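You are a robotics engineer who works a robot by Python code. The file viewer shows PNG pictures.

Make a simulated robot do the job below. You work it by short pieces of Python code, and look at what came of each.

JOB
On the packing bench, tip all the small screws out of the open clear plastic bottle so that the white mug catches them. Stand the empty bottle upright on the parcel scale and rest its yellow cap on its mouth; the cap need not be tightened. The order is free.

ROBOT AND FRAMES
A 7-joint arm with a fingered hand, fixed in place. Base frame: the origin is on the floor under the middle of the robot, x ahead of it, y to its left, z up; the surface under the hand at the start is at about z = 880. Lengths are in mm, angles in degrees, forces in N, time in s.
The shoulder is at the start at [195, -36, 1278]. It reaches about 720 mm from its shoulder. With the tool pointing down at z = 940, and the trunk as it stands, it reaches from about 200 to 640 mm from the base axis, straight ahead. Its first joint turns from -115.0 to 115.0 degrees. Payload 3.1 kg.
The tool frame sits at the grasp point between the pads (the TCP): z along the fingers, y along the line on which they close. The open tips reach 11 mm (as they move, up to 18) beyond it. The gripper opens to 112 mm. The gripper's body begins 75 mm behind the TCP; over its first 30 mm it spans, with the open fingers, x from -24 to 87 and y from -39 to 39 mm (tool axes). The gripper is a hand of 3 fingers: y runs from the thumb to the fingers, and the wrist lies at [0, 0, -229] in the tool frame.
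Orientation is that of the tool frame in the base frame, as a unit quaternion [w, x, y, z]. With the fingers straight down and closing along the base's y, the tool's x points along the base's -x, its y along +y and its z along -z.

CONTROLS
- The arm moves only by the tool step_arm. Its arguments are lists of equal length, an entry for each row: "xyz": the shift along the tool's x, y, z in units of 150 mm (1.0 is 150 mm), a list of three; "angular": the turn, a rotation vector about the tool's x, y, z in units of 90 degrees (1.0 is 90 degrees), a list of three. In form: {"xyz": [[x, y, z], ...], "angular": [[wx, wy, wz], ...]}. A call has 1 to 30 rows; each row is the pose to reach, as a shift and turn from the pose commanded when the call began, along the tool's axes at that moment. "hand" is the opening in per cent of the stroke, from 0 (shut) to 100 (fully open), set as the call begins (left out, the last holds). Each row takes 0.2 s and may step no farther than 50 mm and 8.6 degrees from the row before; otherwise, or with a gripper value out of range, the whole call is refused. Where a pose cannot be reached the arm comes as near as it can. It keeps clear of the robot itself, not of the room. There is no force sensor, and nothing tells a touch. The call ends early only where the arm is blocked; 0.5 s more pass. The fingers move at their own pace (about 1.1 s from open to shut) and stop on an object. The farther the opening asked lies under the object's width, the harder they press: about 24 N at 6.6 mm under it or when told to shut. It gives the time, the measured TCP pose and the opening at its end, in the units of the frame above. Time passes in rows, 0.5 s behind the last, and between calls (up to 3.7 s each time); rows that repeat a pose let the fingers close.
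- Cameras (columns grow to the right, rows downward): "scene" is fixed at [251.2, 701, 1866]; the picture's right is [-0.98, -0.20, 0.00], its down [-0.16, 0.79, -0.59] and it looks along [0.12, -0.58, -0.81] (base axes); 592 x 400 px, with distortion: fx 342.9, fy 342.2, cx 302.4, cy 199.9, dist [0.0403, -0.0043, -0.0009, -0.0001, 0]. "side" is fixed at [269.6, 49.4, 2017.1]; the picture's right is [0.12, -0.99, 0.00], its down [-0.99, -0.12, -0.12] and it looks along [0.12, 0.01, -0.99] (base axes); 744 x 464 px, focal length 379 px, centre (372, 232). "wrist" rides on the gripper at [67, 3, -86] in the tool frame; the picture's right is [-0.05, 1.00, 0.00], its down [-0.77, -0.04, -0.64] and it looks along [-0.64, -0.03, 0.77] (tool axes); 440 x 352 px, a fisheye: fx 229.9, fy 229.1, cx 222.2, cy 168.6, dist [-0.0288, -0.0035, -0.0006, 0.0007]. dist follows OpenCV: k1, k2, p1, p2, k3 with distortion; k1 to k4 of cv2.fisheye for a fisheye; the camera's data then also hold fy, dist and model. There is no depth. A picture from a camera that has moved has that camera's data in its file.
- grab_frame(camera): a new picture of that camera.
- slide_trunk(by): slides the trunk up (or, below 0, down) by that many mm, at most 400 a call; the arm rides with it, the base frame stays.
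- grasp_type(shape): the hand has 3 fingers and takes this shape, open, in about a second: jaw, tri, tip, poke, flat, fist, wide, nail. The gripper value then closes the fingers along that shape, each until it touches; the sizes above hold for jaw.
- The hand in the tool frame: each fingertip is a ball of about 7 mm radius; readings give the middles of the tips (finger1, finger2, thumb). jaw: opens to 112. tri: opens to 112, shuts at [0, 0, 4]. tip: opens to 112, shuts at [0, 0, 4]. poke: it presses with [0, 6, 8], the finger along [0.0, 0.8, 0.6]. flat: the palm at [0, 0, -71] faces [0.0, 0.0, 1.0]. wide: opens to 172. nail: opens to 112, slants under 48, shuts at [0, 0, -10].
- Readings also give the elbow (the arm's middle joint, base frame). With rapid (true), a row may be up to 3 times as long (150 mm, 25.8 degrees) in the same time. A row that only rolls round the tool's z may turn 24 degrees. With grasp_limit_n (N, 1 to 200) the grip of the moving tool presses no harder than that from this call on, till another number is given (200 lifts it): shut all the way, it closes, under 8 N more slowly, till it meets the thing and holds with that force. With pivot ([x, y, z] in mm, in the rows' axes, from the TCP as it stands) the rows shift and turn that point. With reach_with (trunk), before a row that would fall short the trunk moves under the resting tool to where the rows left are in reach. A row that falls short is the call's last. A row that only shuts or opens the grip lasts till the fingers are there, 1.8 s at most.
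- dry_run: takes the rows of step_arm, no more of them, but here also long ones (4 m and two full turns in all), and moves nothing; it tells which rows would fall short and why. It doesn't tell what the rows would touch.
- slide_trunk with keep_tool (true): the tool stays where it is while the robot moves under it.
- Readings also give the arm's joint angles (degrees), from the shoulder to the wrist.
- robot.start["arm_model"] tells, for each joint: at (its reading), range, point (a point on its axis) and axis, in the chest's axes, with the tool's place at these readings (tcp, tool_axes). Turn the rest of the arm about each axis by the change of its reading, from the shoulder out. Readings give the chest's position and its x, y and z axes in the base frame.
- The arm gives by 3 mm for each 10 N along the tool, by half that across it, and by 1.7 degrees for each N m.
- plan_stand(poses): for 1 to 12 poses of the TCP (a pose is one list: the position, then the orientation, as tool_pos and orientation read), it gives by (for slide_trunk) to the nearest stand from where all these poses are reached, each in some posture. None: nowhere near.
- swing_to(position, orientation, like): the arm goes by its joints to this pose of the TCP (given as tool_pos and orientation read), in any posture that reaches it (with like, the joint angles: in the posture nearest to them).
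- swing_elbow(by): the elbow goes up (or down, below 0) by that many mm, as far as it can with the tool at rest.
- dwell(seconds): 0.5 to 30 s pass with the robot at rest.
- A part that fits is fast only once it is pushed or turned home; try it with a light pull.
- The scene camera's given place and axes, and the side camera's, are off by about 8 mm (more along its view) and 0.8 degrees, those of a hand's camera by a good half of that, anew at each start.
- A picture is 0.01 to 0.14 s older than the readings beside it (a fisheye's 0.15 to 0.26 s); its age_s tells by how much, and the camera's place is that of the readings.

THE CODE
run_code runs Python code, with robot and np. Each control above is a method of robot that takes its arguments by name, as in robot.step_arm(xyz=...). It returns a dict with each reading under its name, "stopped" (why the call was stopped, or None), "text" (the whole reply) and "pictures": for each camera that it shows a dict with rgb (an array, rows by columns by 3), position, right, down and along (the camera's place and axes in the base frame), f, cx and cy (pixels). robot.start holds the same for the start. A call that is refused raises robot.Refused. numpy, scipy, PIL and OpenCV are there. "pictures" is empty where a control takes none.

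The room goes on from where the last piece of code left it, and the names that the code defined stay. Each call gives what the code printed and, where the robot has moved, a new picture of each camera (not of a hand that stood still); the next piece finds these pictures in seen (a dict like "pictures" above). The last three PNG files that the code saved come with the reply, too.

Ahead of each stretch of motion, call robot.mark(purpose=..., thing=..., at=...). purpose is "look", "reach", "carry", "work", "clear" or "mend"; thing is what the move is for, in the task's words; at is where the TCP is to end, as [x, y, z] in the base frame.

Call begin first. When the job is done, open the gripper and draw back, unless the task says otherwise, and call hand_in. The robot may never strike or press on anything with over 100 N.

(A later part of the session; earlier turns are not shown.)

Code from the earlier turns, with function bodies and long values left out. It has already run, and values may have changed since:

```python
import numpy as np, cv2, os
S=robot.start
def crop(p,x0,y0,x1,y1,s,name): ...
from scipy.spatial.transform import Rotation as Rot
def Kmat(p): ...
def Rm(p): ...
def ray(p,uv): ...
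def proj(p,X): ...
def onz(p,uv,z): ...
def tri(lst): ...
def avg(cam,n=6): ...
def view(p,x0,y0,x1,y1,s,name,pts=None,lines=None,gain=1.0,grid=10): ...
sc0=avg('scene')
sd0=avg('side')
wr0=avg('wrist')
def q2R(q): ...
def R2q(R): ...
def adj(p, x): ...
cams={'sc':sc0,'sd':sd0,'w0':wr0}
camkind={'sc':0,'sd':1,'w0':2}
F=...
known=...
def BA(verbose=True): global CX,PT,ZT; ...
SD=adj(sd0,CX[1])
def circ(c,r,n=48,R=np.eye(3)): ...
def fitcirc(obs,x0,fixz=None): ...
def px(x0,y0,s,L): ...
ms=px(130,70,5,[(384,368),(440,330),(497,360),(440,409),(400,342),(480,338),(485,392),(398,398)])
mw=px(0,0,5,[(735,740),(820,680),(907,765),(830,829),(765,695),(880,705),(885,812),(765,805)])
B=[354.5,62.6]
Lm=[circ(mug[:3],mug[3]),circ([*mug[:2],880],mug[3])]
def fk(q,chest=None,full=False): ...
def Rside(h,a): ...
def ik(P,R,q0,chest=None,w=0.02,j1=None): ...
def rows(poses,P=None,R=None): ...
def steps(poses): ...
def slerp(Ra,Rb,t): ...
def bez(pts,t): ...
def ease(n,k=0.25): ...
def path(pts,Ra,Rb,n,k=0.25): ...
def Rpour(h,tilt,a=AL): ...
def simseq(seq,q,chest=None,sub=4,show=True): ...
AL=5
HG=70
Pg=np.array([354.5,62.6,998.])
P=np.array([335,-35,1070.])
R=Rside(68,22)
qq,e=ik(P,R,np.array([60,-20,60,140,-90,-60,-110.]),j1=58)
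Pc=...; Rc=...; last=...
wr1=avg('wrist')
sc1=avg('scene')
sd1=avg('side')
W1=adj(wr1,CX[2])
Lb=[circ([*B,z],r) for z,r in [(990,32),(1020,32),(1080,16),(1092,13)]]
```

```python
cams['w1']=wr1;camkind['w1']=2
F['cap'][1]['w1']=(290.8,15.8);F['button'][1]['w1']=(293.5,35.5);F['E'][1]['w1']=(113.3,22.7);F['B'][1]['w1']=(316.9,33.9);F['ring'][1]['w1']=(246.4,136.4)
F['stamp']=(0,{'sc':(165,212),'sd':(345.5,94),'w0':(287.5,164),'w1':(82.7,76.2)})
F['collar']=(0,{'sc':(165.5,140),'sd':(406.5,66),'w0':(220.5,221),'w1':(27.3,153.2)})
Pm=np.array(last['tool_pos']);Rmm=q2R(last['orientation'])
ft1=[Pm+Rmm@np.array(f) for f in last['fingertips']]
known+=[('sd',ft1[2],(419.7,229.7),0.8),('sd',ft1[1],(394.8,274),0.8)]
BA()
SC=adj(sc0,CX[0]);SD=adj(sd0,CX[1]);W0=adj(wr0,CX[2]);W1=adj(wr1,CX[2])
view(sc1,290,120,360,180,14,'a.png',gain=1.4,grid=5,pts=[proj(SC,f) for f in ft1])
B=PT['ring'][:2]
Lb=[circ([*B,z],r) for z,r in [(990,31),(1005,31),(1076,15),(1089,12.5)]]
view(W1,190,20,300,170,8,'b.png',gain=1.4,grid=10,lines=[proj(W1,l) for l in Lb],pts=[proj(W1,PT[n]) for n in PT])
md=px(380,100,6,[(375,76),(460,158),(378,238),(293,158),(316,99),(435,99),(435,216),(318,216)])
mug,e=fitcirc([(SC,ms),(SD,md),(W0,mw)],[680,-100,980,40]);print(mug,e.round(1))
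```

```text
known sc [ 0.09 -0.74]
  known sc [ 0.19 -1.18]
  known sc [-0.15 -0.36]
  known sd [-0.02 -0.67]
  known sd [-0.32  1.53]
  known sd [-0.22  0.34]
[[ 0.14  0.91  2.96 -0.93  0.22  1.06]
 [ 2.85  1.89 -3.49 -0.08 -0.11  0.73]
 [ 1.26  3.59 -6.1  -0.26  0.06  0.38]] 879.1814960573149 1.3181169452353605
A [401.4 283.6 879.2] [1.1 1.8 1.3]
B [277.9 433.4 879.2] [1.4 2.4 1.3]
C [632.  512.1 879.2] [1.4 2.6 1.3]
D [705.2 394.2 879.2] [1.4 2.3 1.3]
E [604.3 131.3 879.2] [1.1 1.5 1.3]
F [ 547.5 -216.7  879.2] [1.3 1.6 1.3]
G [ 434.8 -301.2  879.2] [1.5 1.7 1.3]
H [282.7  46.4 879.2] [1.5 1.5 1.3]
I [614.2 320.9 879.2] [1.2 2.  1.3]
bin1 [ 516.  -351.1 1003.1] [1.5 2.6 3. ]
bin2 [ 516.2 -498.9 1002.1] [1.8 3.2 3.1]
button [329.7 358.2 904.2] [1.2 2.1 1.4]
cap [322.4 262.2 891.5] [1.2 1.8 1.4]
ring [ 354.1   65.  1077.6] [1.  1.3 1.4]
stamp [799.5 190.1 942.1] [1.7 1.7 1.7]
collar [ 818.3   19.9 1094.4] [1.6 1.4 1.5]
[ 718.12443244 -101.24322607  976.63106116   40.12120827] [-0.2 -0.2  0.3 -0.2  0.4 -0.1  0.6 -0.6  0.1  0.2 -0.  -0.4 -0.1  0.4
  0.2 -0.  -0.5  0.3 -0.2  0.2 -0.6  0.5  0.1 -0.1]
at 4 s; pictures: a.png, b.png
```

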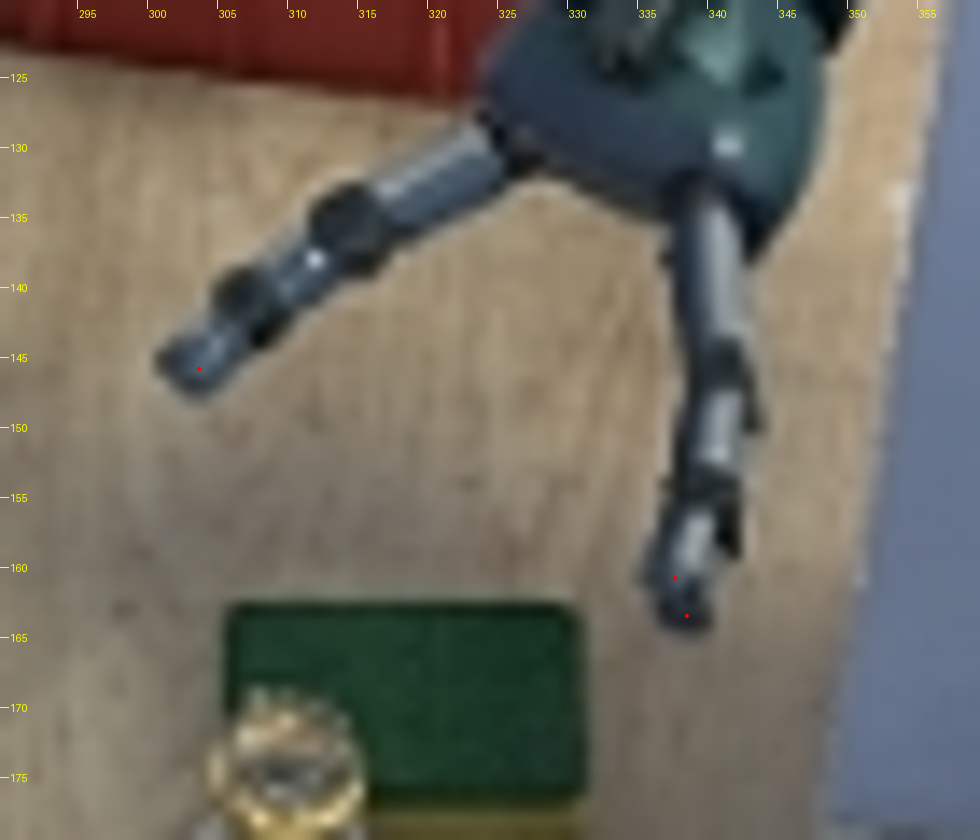

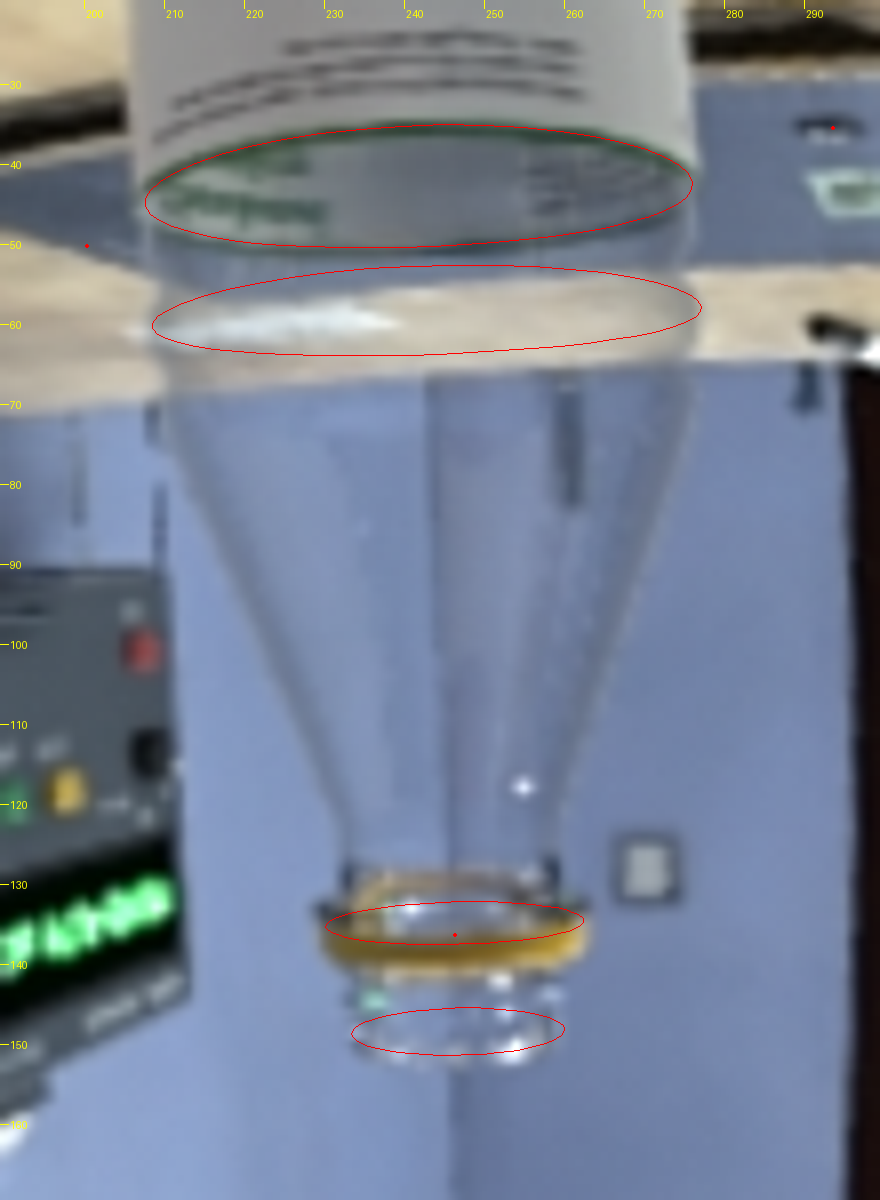

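```python
def go(poses,**kw):
    global Pc,Rc,last
    r=robot.step_arm(**rows(poses),**kw); last=r
    print({k:r[k] for k in ('t','tool_pos','orientation','grip_width','fingertips','joint angles','elbow','chest position','stopped')})
    if r['stopped'] or 'short' in r['text']: print(r['text'])
    Pc,Rc=np.array(poses[-1][0],float),poses[-1][1]
    print('err',(np.array(r['tool_pos'])-Pc).round(1),np.degrees(Rot.from_matrix(q2R(r['orientation'])@Rc.T).as_rotvec()).round(2))
    return r
AL=4;Rg=Rside(70,AL);Pg=np.array([354.1,65,984.])
app=path([Pc,Pg-60*Rg[:,2]+[0,0,25],Pg],Rc,Rg,8)
print(steps(app)); print([ (p+r@[87,0,-115]).round().tolist() for p,r in app])
d=robot.dry_run(**rows(app));print(d['text'])
if 'fall short' not in d['text']: go(app)
```

```text
(np.float64(22.864332012345816), np.float64(3.0183100791026725))
[[283.0, -160.0, 1026.0], [285.0, -147.0, 1007.0], [288.0, -130.0, 983.0], [292.0, -111.0, 961.0], [298.0, -91.0, 941.0], [304.0, -70.0, 922.0], [311.0, -54.0, 909.0], [313.0, -49.0, 905.0]]
every row is in reach
fingertips at the last pose, as now bent (base frame): [[297.0, 90.0, 974.0], [298.0, 92.0, 994.0], [415.0, 47.0, 984.0]]
{'t': 6.1, 'tool_pos': [354.0, 66.3, 984.3], 'orientation': [0.557, -0.42, 0.6, 0.392], 'grip_width': 111.9, 'fingertips': [[10.0, 62.5, 5.1], [-9.6, 61.7, 4.4], [-0.1, -64.0, 3.3]], 'joint angles': [42.1, -15.9, 104.2, 108.9, -93.2, -83.2, -123.1], 'elbow': [361.2, -192.2, 1207.4], 'chest position': [1.9, -0.1, 1298.8], 'stopped': None}
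err [-0.1  1.3  0.3] [-0.1   0.19  0.12]
at 6 s; pictures: scene, wrist, side
```

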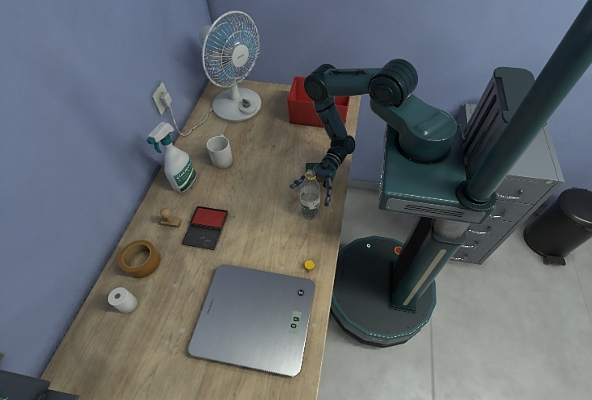

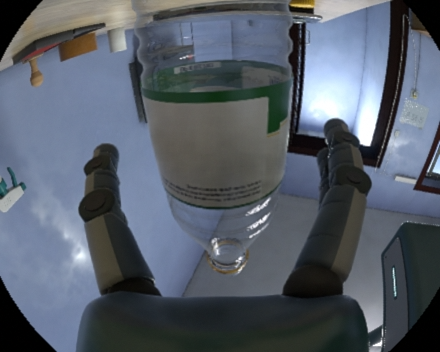

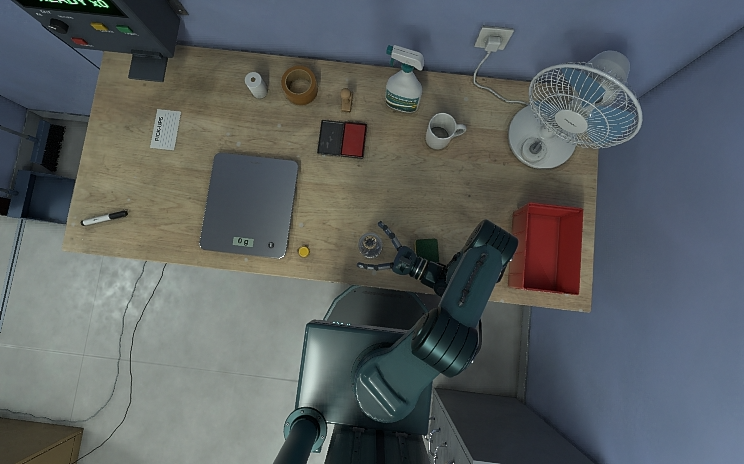

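```python
wr2=avg('wrist');sd2=avg('side');W2=adj(wr2,CX[2])
Lb=[circ([*B,z],r) for z,r in [(946,31),(990,31),(1076,15),(1090,12.5)]]
view(W2,70,0,380,310,4,'a.png',gain=1.5,grid=10,lines=[proj(W2,l) for l in Lb],pts=[proj(W2,np.array(last['tool_pos'])+q2R(last['orientation'])@np.array(f)) for f in last['fingertips']])
view(sd2,345,210,445,290,10,'b.png',gain=1.3,grid=10,pts=[proj(SD,Pc+Rc@np.array(f)) for f in last['fingertips']])
```

```text
at 6 s; pictures: a.png, b.png
```

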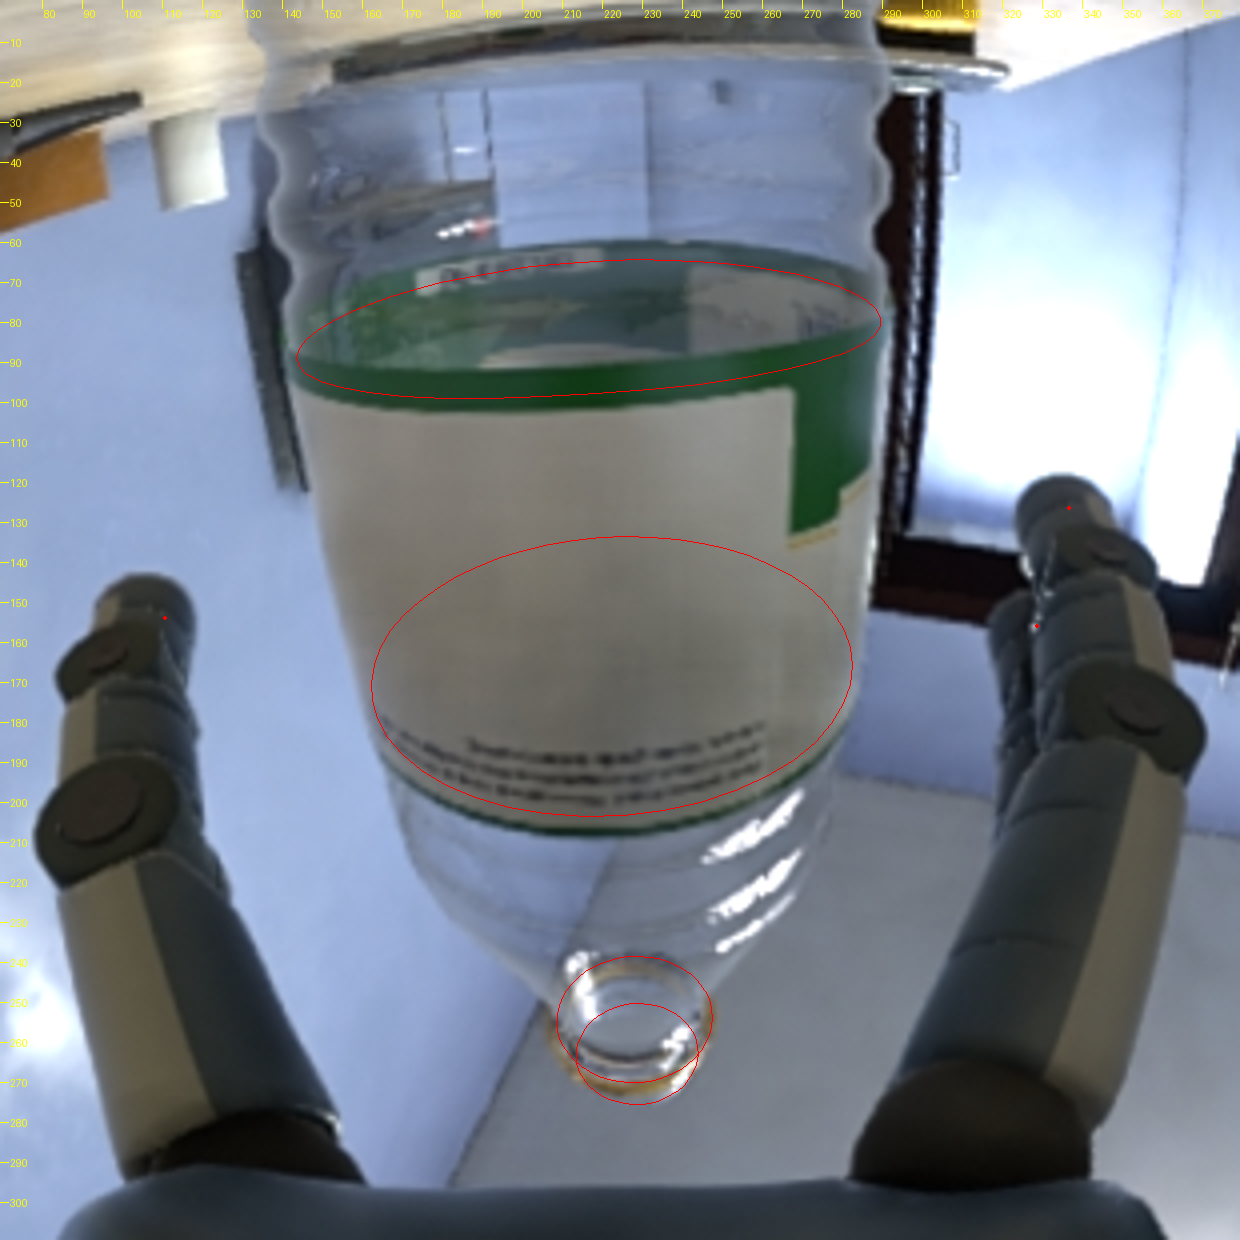

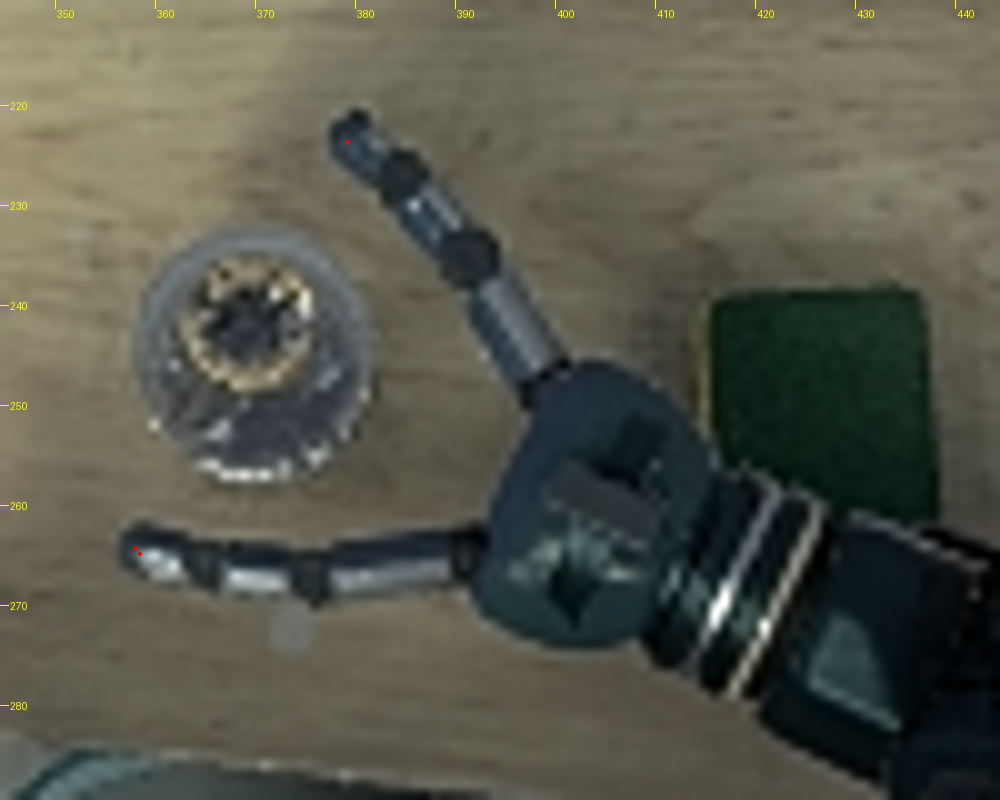

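```python
go([(Pc,Rc)],hand=0,grasp_limit_n=15)
wr3=avg('wrist');sd3=avg('side');W3=adj(wr3,CX[2])
view(W3,70,0,380,310,4,'a.png',gain=1.5,grid=10,lines=[proj(W3,l) for l in Lb],pts=[proj(W3,np.array(last['tool_pos'])+q2R(last['orientation'])@np.array(f)) for f in last['fingertips']])
view(sd3,345,210,445,290,10,'b.png',gain=1.3,grid=10,pts=[proj(SD,Pc+Rc@np.array(f)) for f in last['fingertips']])
```

```text
{'t': 9.4, 'tool_pos': [354.1, 65.9, 983.8], 'orientation': [0.557, -0.42, 0.599, 0.392], 'grip_width': 54.0, 'fingertips': [[10.5, 33.1, 4.8], [-10.3, 31.9, 3.8], [0.3, -36.8, 3.2]], 'joint angles': [42.2, -15.9, 104.2, 108.8, -93.3, -83.1, -123.0], 'elbow': [360.1, -190.7, 1210.0], 'chest position': [2.0, -0.1, 1298.8], 'stopped': None}
err [ 0.   0.9 -0.2] [-0.05  0.12  0.17]
at 9 s; pictures: scene, wrist, side, a.png, b.png
```

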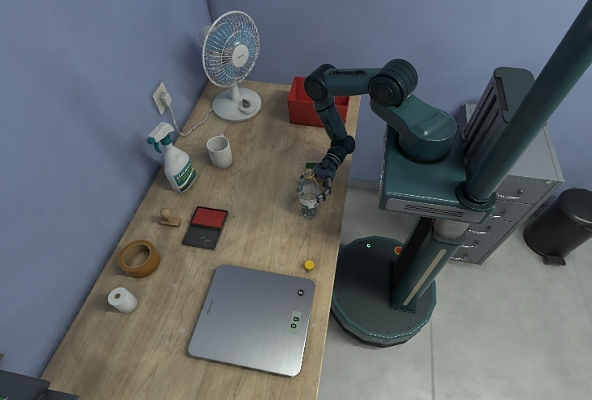

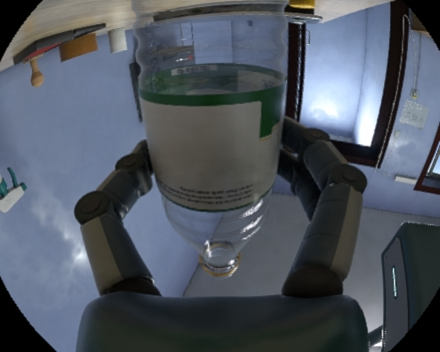

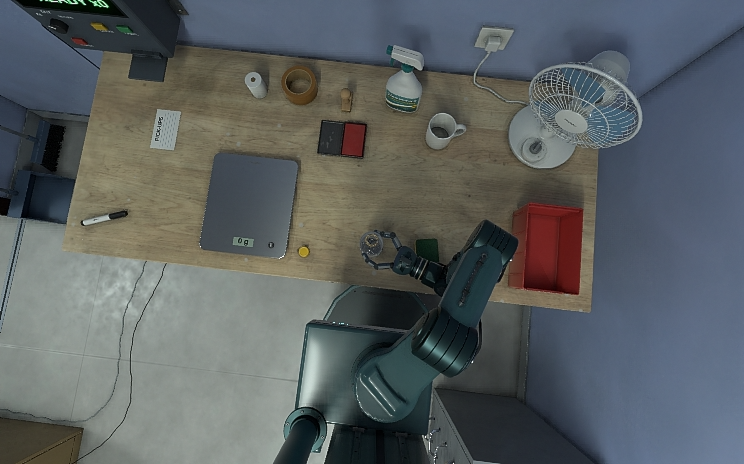

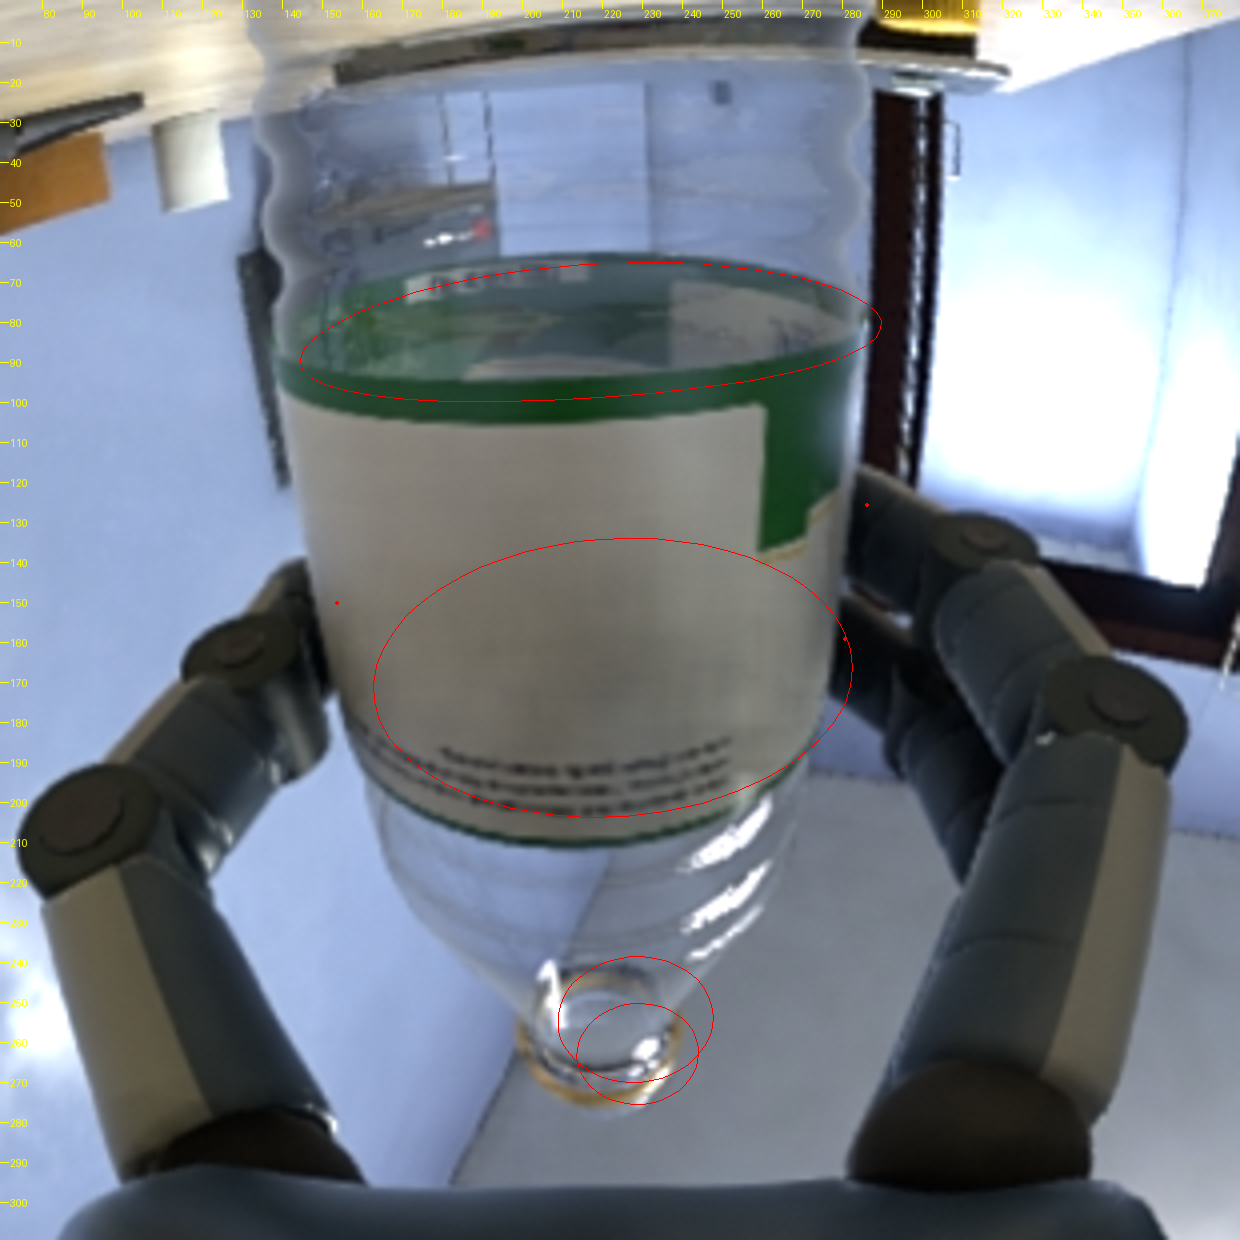

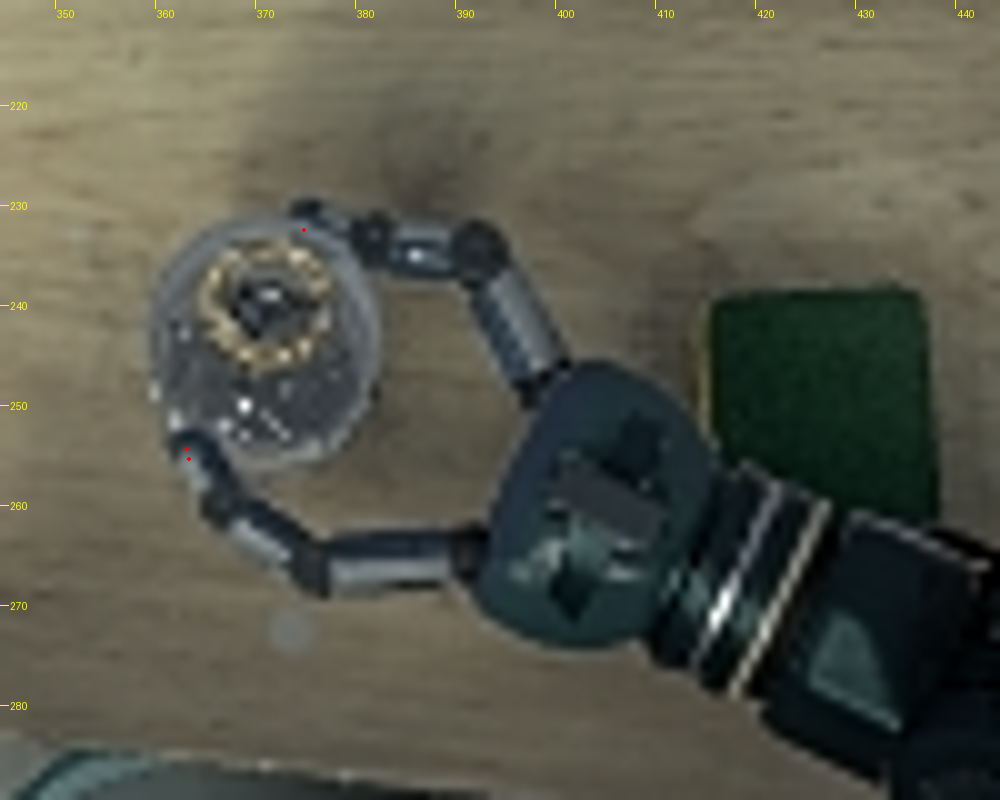

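```python
Pm=np.array(last['tool_pos']);Rmm=q2R(last['orientation'])
m0=Rmm.T@(np.array([354.1,65,1090])-Pm); b0=Rmm.T@(np.array([354.1,65,879.5])-Pm)
mouth_t=m0+[-1,-6.5,-3.5]; bot_t=b0+[-1,0.3,-1]
ax_t=(mouth_t-bot_t)/np.linalg.norm(mouth_t-bot_t);print(mouth_t,bot_t,ax_t)
prof=np.array([(0,13),(9,13),(10,16.5),(16,16.5),(18,12.5),(25,13),(45,20.5),(70,29.5),(85,32),(210,32)])
MUG=np.array([718.3,-101.3,976.6])
rim=np.vstack([circ(MUG,40,72),circ(MUG,36,72)])
def clear(P,R):
    m=P+R@mouth_t;a=R@ax_t
    s=-(rim-m)@a; rr=np.linalg.norm(rim-m+np.outer(s,a),axis=1)
    ss=np.arange(0,211,1.);pr=np.interp(ss,*prof.T)
    d=np.hypot(s[:,None]-ss,np.maximum(rr[:,None]-pr,0)); return d.min()
HP=20
hz=np.array([np.cos(np.radians(HP)),np.sin(np.radians(HP)),0]);u=np.array([hz[1],-hz[0],0])
def pourpose(tl,d,hh):
    R=Rpour(HP,tl,AL); return MUG+u*d+[0,0,hh]-R@mouth_t,R
for tl in (70,80,90,100,110,120,130,140,150,160,170,178):
    R=Rpour(HP,tl,AL)
    print(tl,round(np.degrees(np.arccos((R@ax_t)[2]))),[round(clear(*pourpose(tl,-4,hh))) for hh in (50,40,30,20,15,10,5,0,-5,-10)])
```

```text
[-106.86928459   -6.62083126  -11.92199389] [103.09388578  -0.18658331   5.59743733] [-0.99607255 -0.0305243  -0.08311279]
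70 72 [13, 5, 0, 0, 0, 0, 0, 0, 0, 5]
80 82 [23, 14, 6, 0, 0, 0, 0, 0, 0, 0]
90 92 [32, 23, 13, 4, 0, 0, 0, 0, 0, 0]
100 102 [39, 30, 21, 11, 6, 1, 0, 0, 0, 0]
110 112 [42, 33, 23, 15, 12, 7, 2, 0, 0, 0]
120 122 [44, 35, 26, 17, 14, 11, 8, 3, 0, 0]
130 132 [46, 37, 28, 20, 16, 12, 10, 8, 4, 0]
140 142 [47, 39, 30, 22, 18, 15, 12, 9, 9, 5]
150 152 [48, 40, 31, 25, 20, 17, 14, 12, 10, 10]
160 162 [50, 41, 33, 25, 22, 19, 16, 14, 12, 11]
170 172 [52, 43, 34, 26, 23, 21, 19, 16, 14, 14]
178 179 [53, 44, 35, 28, 24, 21, 20, 18, 16, 15]
at 9 s; pictures: none, as the robot has not moved
```

```python
Pt,Rt=pourpose(80,-12,46)
car=[]
for t in ease(20,0.2):
    p=bez([Pc,Pc+[0,0,75],[500,50,1050],Pt],t)
    th=np.clip((t-0.08)/0.92,0,1); tt=np.clip((t-0.25)/0.75,0,1)
    car.append((p,Rpour(70+(HP-70)*th,80*tt,AL)))
print(steps(car))
for p,r in car: print(p.round(),'bot',(p+r@bot_t).round(),'cam',(p+r@[87,0,-100]).round(),round(clear(p,r)))
TL=[(80,-12,46),(90,-8,33),(100,-6,23),(110,-5,16),(120,-5,10),(130,-5,5),(140,-4,1),(150,-3,-2),(160,-2,-4),(178,0,-5)]
TLa=np.array(TL,float)
def pp(tl): return pourpose(tl,np.interp(tl,TLa[:,0],TLa[:,1]),np.interp(tl,TLa[:,0],TLa[:,2]))
d=robot.dry_run(**rows(car+[pp(t) for t in (100,120,140,160,178)]));print(d['text'])
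if 'fall short' not in d['text']:
    robot.mark(purpose='carry',thing='clear plastic bottle, to the white mug',at=Pt.tolist())
    go(car)
```

```text
(np.float64(32.45257570998093), np.float64(7.481260611080422))
[354.  65. 986.] bot [354.  63. 883.] cam [318. -34. 906.] 325
[355.  65. 991.] bot [354.  63. 888.] cam [318. -34. 911.] 325
[356.  65. 999.] bot [356.  63. 895.] cam [320. -35. 919.] 323
[ 361.   64. 1008.] bot [360.  63. 905.] cam [320. -34. 928.] 319
[ 369.   63. 1018.] bot [368.  62. 914.] cam [323. -32. 938.] 312
[ 380.   62. 1025.] bot [379.  61. 922.] cam [328. -30. 946.] 302
[ 393.   60. 1031.] bot [383.  65. 929.] cam [329. -24. 952.] 292
[ 410.   58. 1036.] bot [390.  71. 935.] cam [333. -17. 958.] 277
[ 429.   56. 1039.] bot [401.  77. 942.] cam [340.  -9. 964.] 259
[ 450.   53. 1040.] bot [415.  83. 948.] cam [352.  -1. 969.] 238
[ 473.   49. 1040.] bot [433.  89. 954.] cam [366.   8. 974.] 215
[ 498.   45. 1039.] bot [454.  95. 960.] cam [384.  16. 978.] 190
[ 525.   41. 1037.] bot [479. 100. 966.] cam [406.  24. 982.] 163
[ 554.   36. 1034.] bot [507. 104. 972.] cam [430.  31. 986.] 132
[ 584.   31. 1029.] bot [538. 107. 977.] cam [458.  38. 989.] 101
[ 616.   25. 1024.] bot [571. 109. 983.] cam [488.  43. 992.] 72
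[ 644.   20. 1018.] bot [603. 109. 987.] cam [516.  47. 994.] 49
[ 665.   15. 1014.] bot [626. 108. 990.] cam [538.  49. 996.] 35
[ 678.   13. 1011.] bot [641. 107. 992.] cam [551.  49. 996.] 26
[ 682.   12. 1010.] bot [646. 107. 992.] cam [555.  50. 997.] 23
every row is in reach
fingertips at the last pose, as now bent (base frame): [[738.0, -132.0, 1091.0], [739.0, -131.0, 1071.0], [714.0, -67.0, 1078.0]]
{'t': 13.9, 'tool_pos': [681.9, 13.0, 1009.1], 'orientation': [0.434, 0.332, 0.629, 0.553], 'grip_width': 54.0, 'fingertips': [[9.8, 31.8, 4.8], [-10.3, 31.9, 3.8], [0.3, -36.8, 3.2]], 'joint angles': [8.8, 3.4, 96.7, 79.5, -36.2, -86.5, -8.1], 'elbow': [422.2, -69.4, 1238.2], 'chest position': [3.0, 1.9, 1299.0], 'stopped': None}
err [ 0.1  1.  -1.4] [-0.29 -0.15  0.11]
at 14 s; pictures: scene, wrist, side
```

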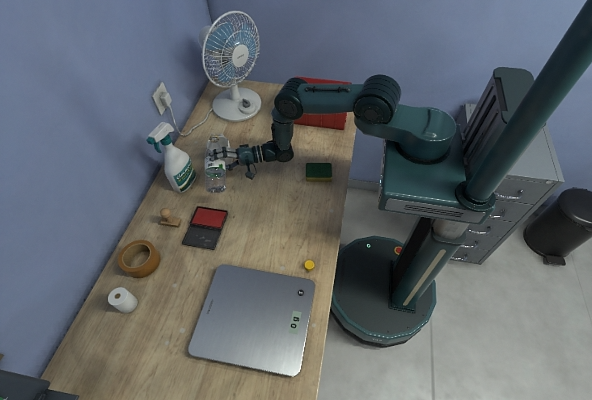

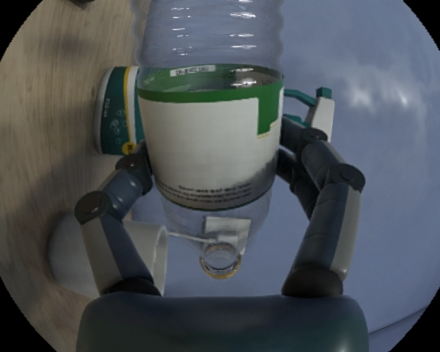

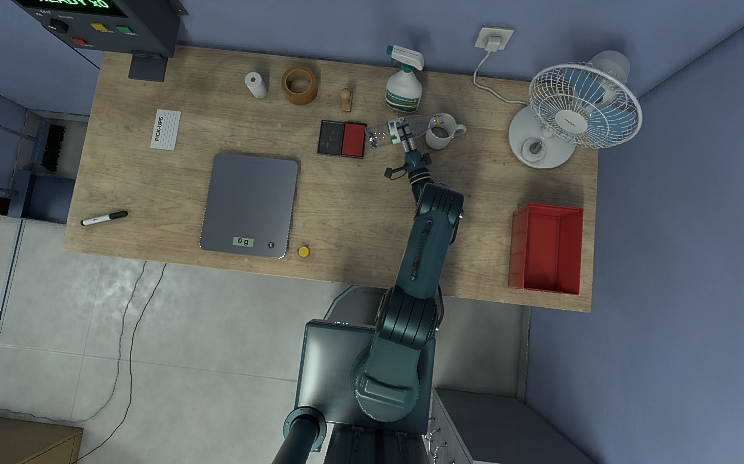

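```python
def frame_ax(a):
    x=np.cross(a,[0.3,0.5,0.8]);x/=np.linalg.norm(x);return np.c_[x,np.cross(a,x),a]
def bottle_lines(P,R,L=((0,12.5),(13,16),(100,31),(146,31),(208,29))):
    a=R@ax_t;m=P+R@mouth_t
    return [circ(m-a*s,r,R=frame_ax(a)) for s,r in L]
def look(n=4,wbox=(100,130,340,320),ws=5):
    global wr,sd,sc,W,Pm,Rmm
    wr=avg('wrist',n);sd=avg('side',n);sc=avg('scene',n);W=adj(wr,CX[2])
    Pm=np.array(last['tool_pos']);Rmm=q2R(last['orientation'])
look()
Lq=bottle_lines(Pm,Rmm)+[circ(MUG,40)]
view(W,30,40,340,320,4,'a.png',gain=1.5,lines=[proj(W,l) for l in Lq])
view(sd,355,100,475,165,10,'b.png',gain=1.3,lines=[proj(SD,l) for l in Lq])
view(sc,190,120,260,200,12,'c.png',gain=1.3,lines=[proj(SC,l) for l in Lq])
```

```text
at 14 s; pictures: a.png, b.png, c.png
```

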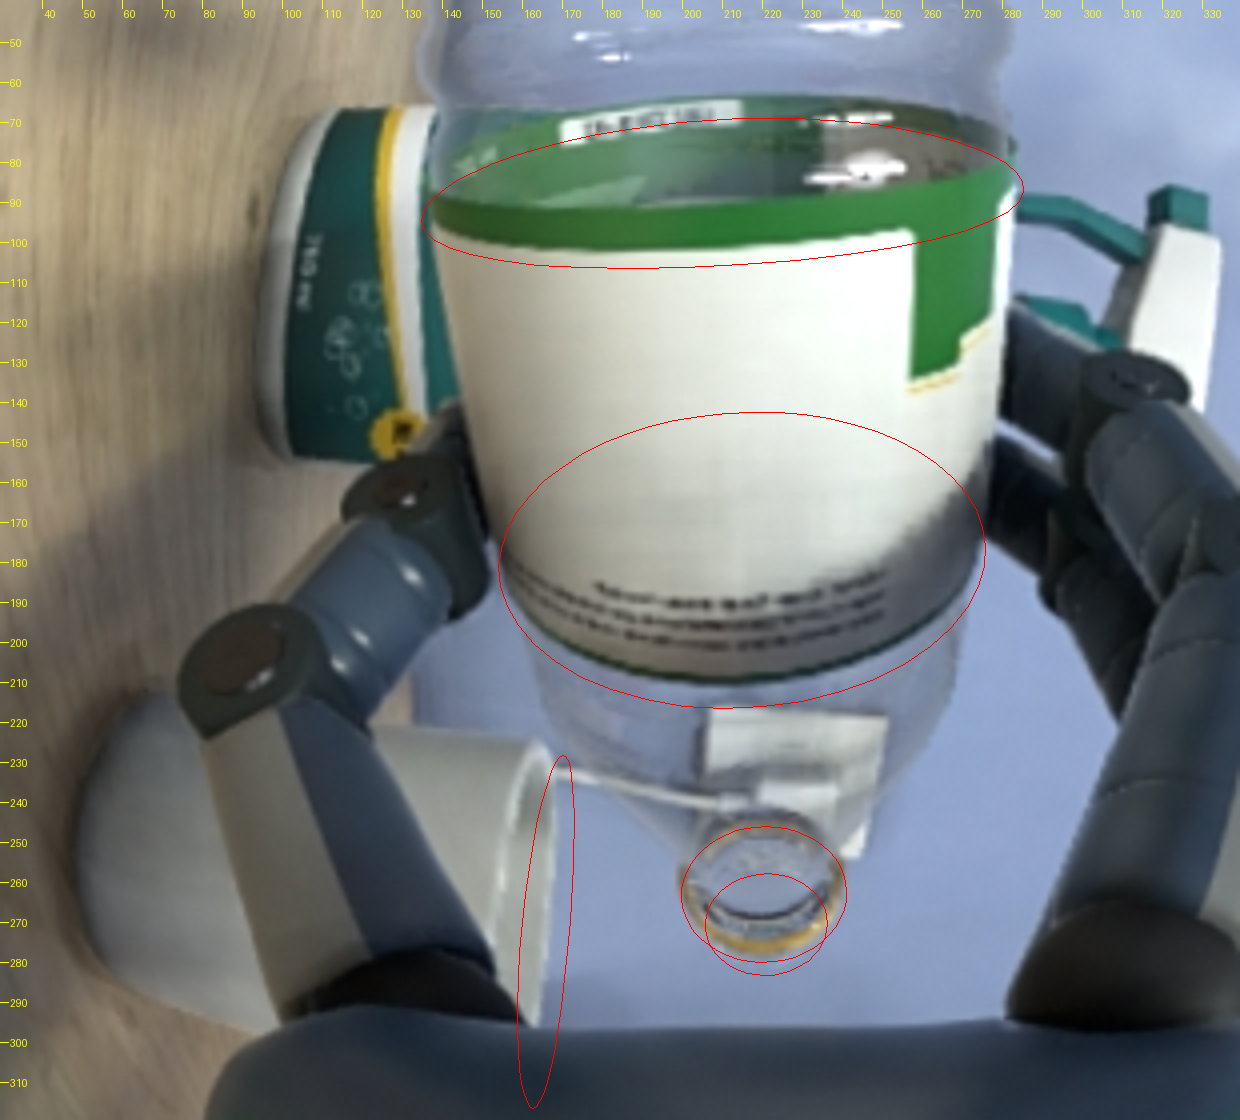

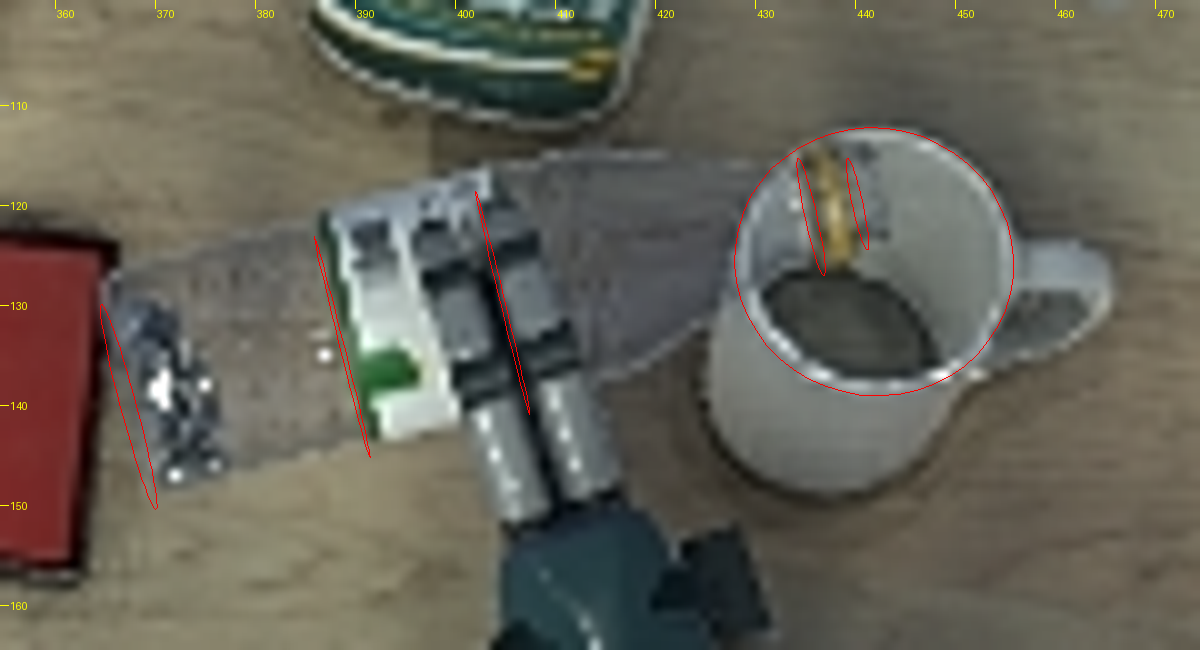

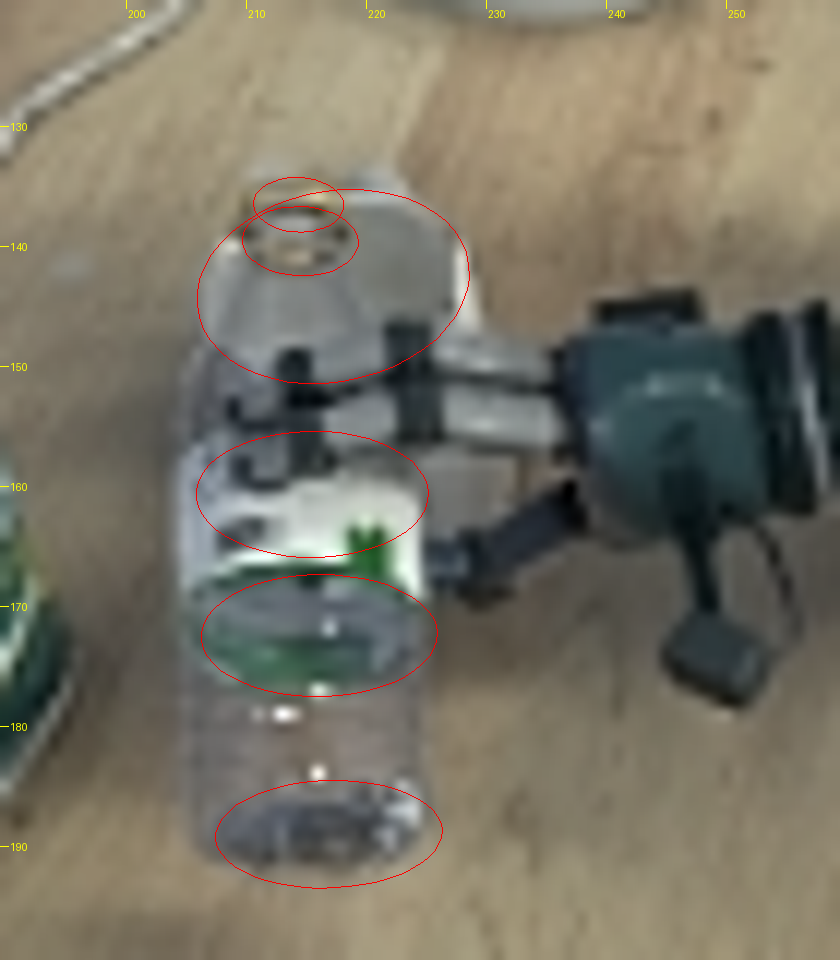

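```python
mouth_t=mouth_t+[-2,0,2];bot_t=bot_t+[-2,0,2]
tls=[83,88,93,98,102,106]+list(np.arange(108.5,151,2.5))
po=[pp(t) for t in tls];print(len(po),steps(po),[round(clear(*p)) for p in po])
robot.mark(purpose='work',thing='tip the screws from the bottle into the white mug',at=po[-1][0].tolist())
go(po)
look()
view(wr,110,150,330,310,5,'a.png',gain=1.5)
view(sd,385,90,485,165,10,'b.png',gain=1.3)
view(sc,185,100,265,190,11,'c.png',gain=1.3)
```

```text
23 (np.float64(5.236485464612675), np.float64(5.000000000000012)) [22, 19, 17, 15, 14, 13, 12, 12, 11, 11, 10, 10, 9, 9, 9, 9, 9, 9, 10, 10, 10, 11, 11]
{'t': 19.4, 'tool_pos': [701.5, -48.6, 1071.1], 'orientation': [0.059, 0.612, 0.311, 0.725], 'grip_width': 54.0, 'fingertips': [[9.8, 31.8, 4.8], [-10.3, 31.9, 3.8], [0.3, -36.8, 3.2]], 'joint angles': [15.4, 3.2, 87.3, 82.5, -40.9, -85.6, 65.1], 'elbow': [419.6, -112.9, 1275.7], 'chest position': [3.0, 1.4, 1299.0], 'stopped': None}
err [-0.3  0.6 -0.6] [-0.06  0.08  0.19]
at 19 s; pictures: scene, wrist, side, a.png, b.png, c.png
```

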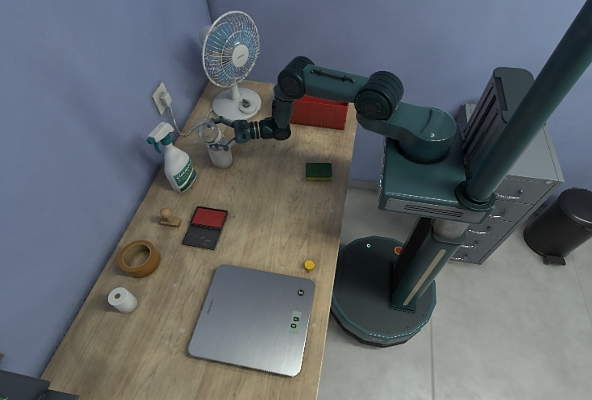

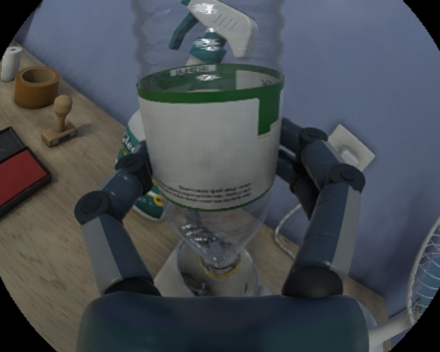

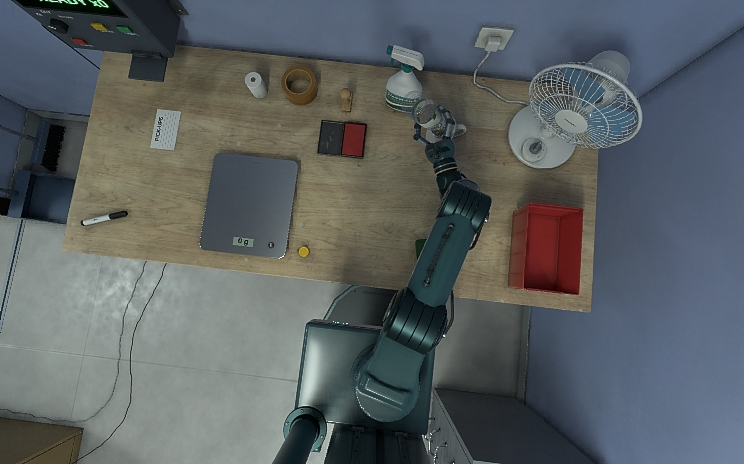

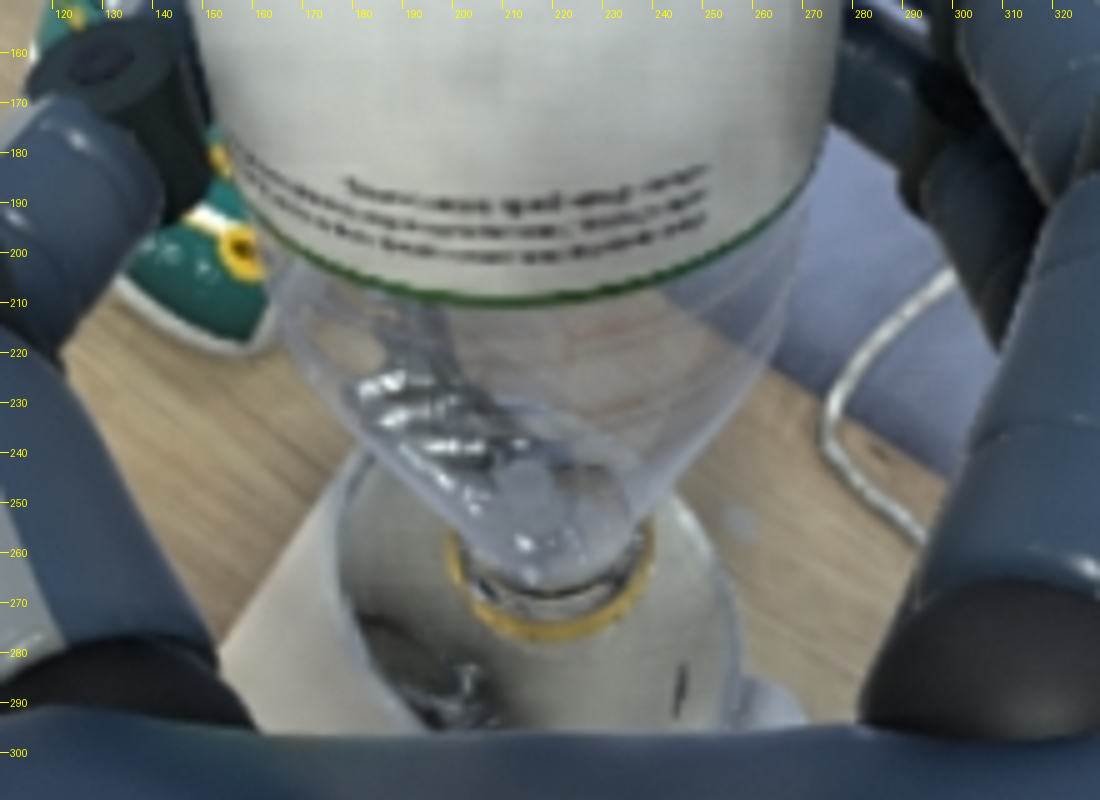

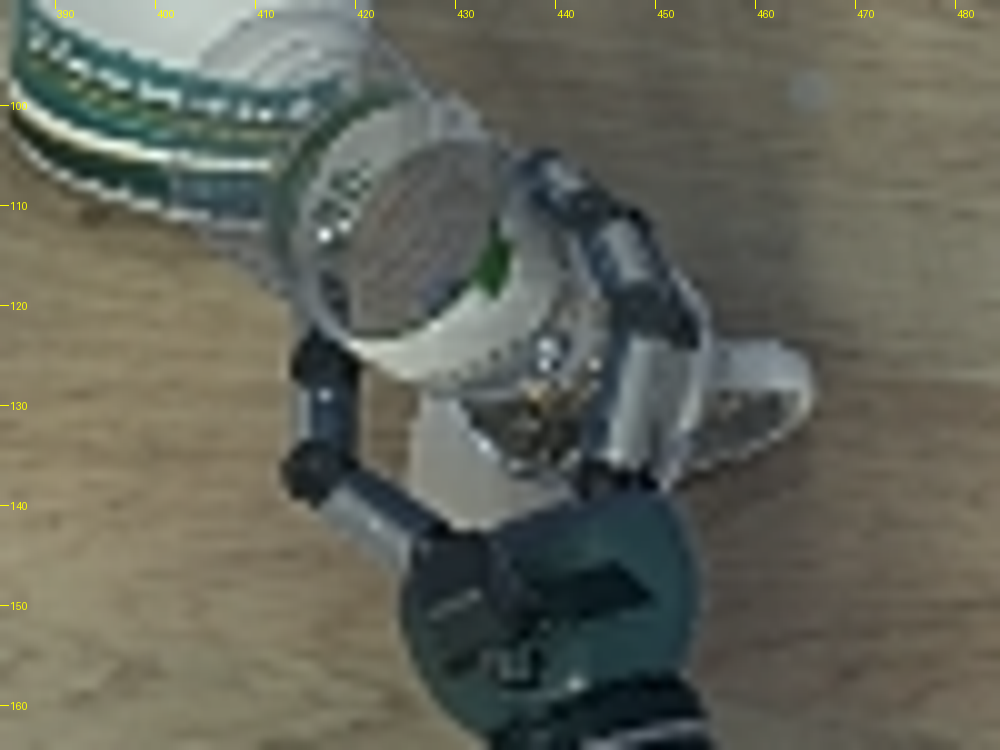

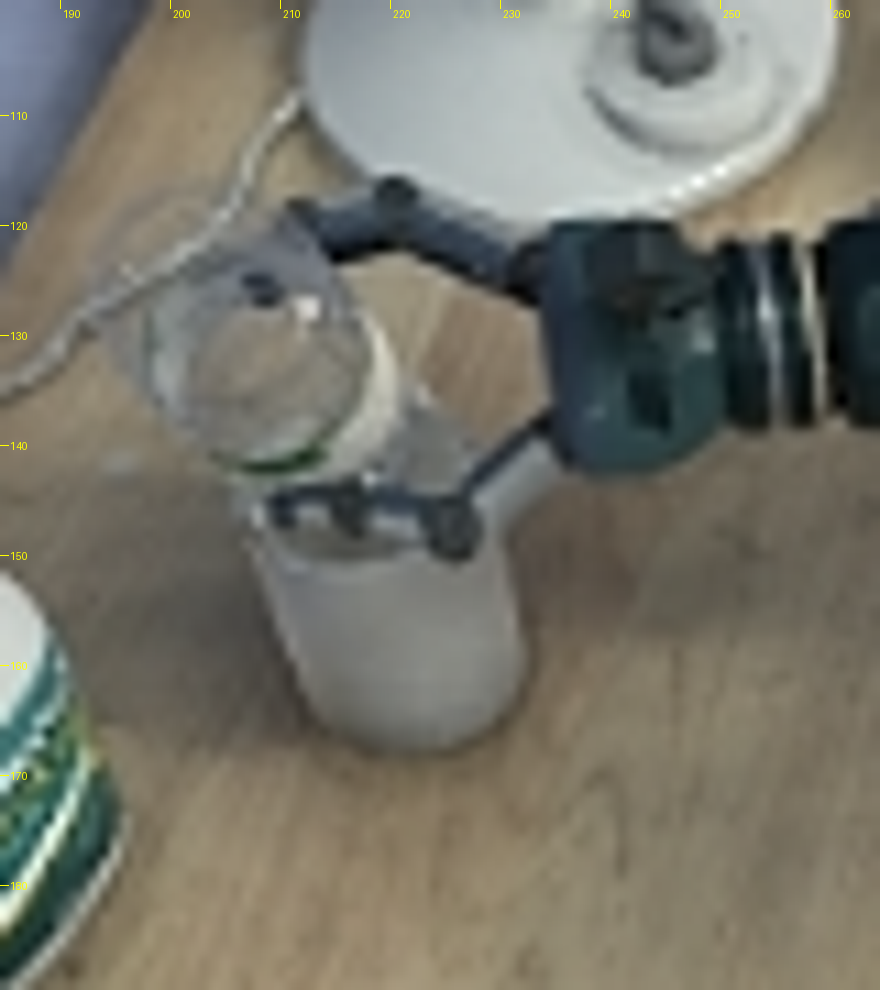

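```python
po=[pp(t) for t in np.linspace(151,178,10)];print(steps(po))
robot.mark(purpose='work',thing='tip the screws from the bottle into the white mug',at=po[-1][0].tolist())
go(po)
look()
view(wr,150,190,290,305,8,'a.png',gain=1.5)
view(sd,400,80,485,165,10,'b.png',gain=1.3)
view(sc,185,90,265,180,11,'c.png',gain=1.3)
```

```text
(np.float64(6.06810217193865), np.float64(3.0000000000000164))
{'t': 22.5, 'tool_pos': [721.7, -102.8, 1081.1], 'orientation': [-0.114, 0.671, 0.133, 0.721], 'grip_width': 54.0, 'fingertips': [[9.8, 31.8, 4.8], [-10.3, 31.9, 3.8], [0.3, -36.8, 3.2]], 'joint angles': [20.3, 2.7, 88.3, 73.2, -43.9, -80.3, 100.6], 'elbow': [408.6, -140.3, 1274.4], 'chest position': [3.1, -1.4, 1298.8], 'stopped': None}
err [0.3 0.3 0. ] [-0.3   0.19  0.04]
at 23 s; pictures: scene, wrist, side, a.png, b.png, c.png
```

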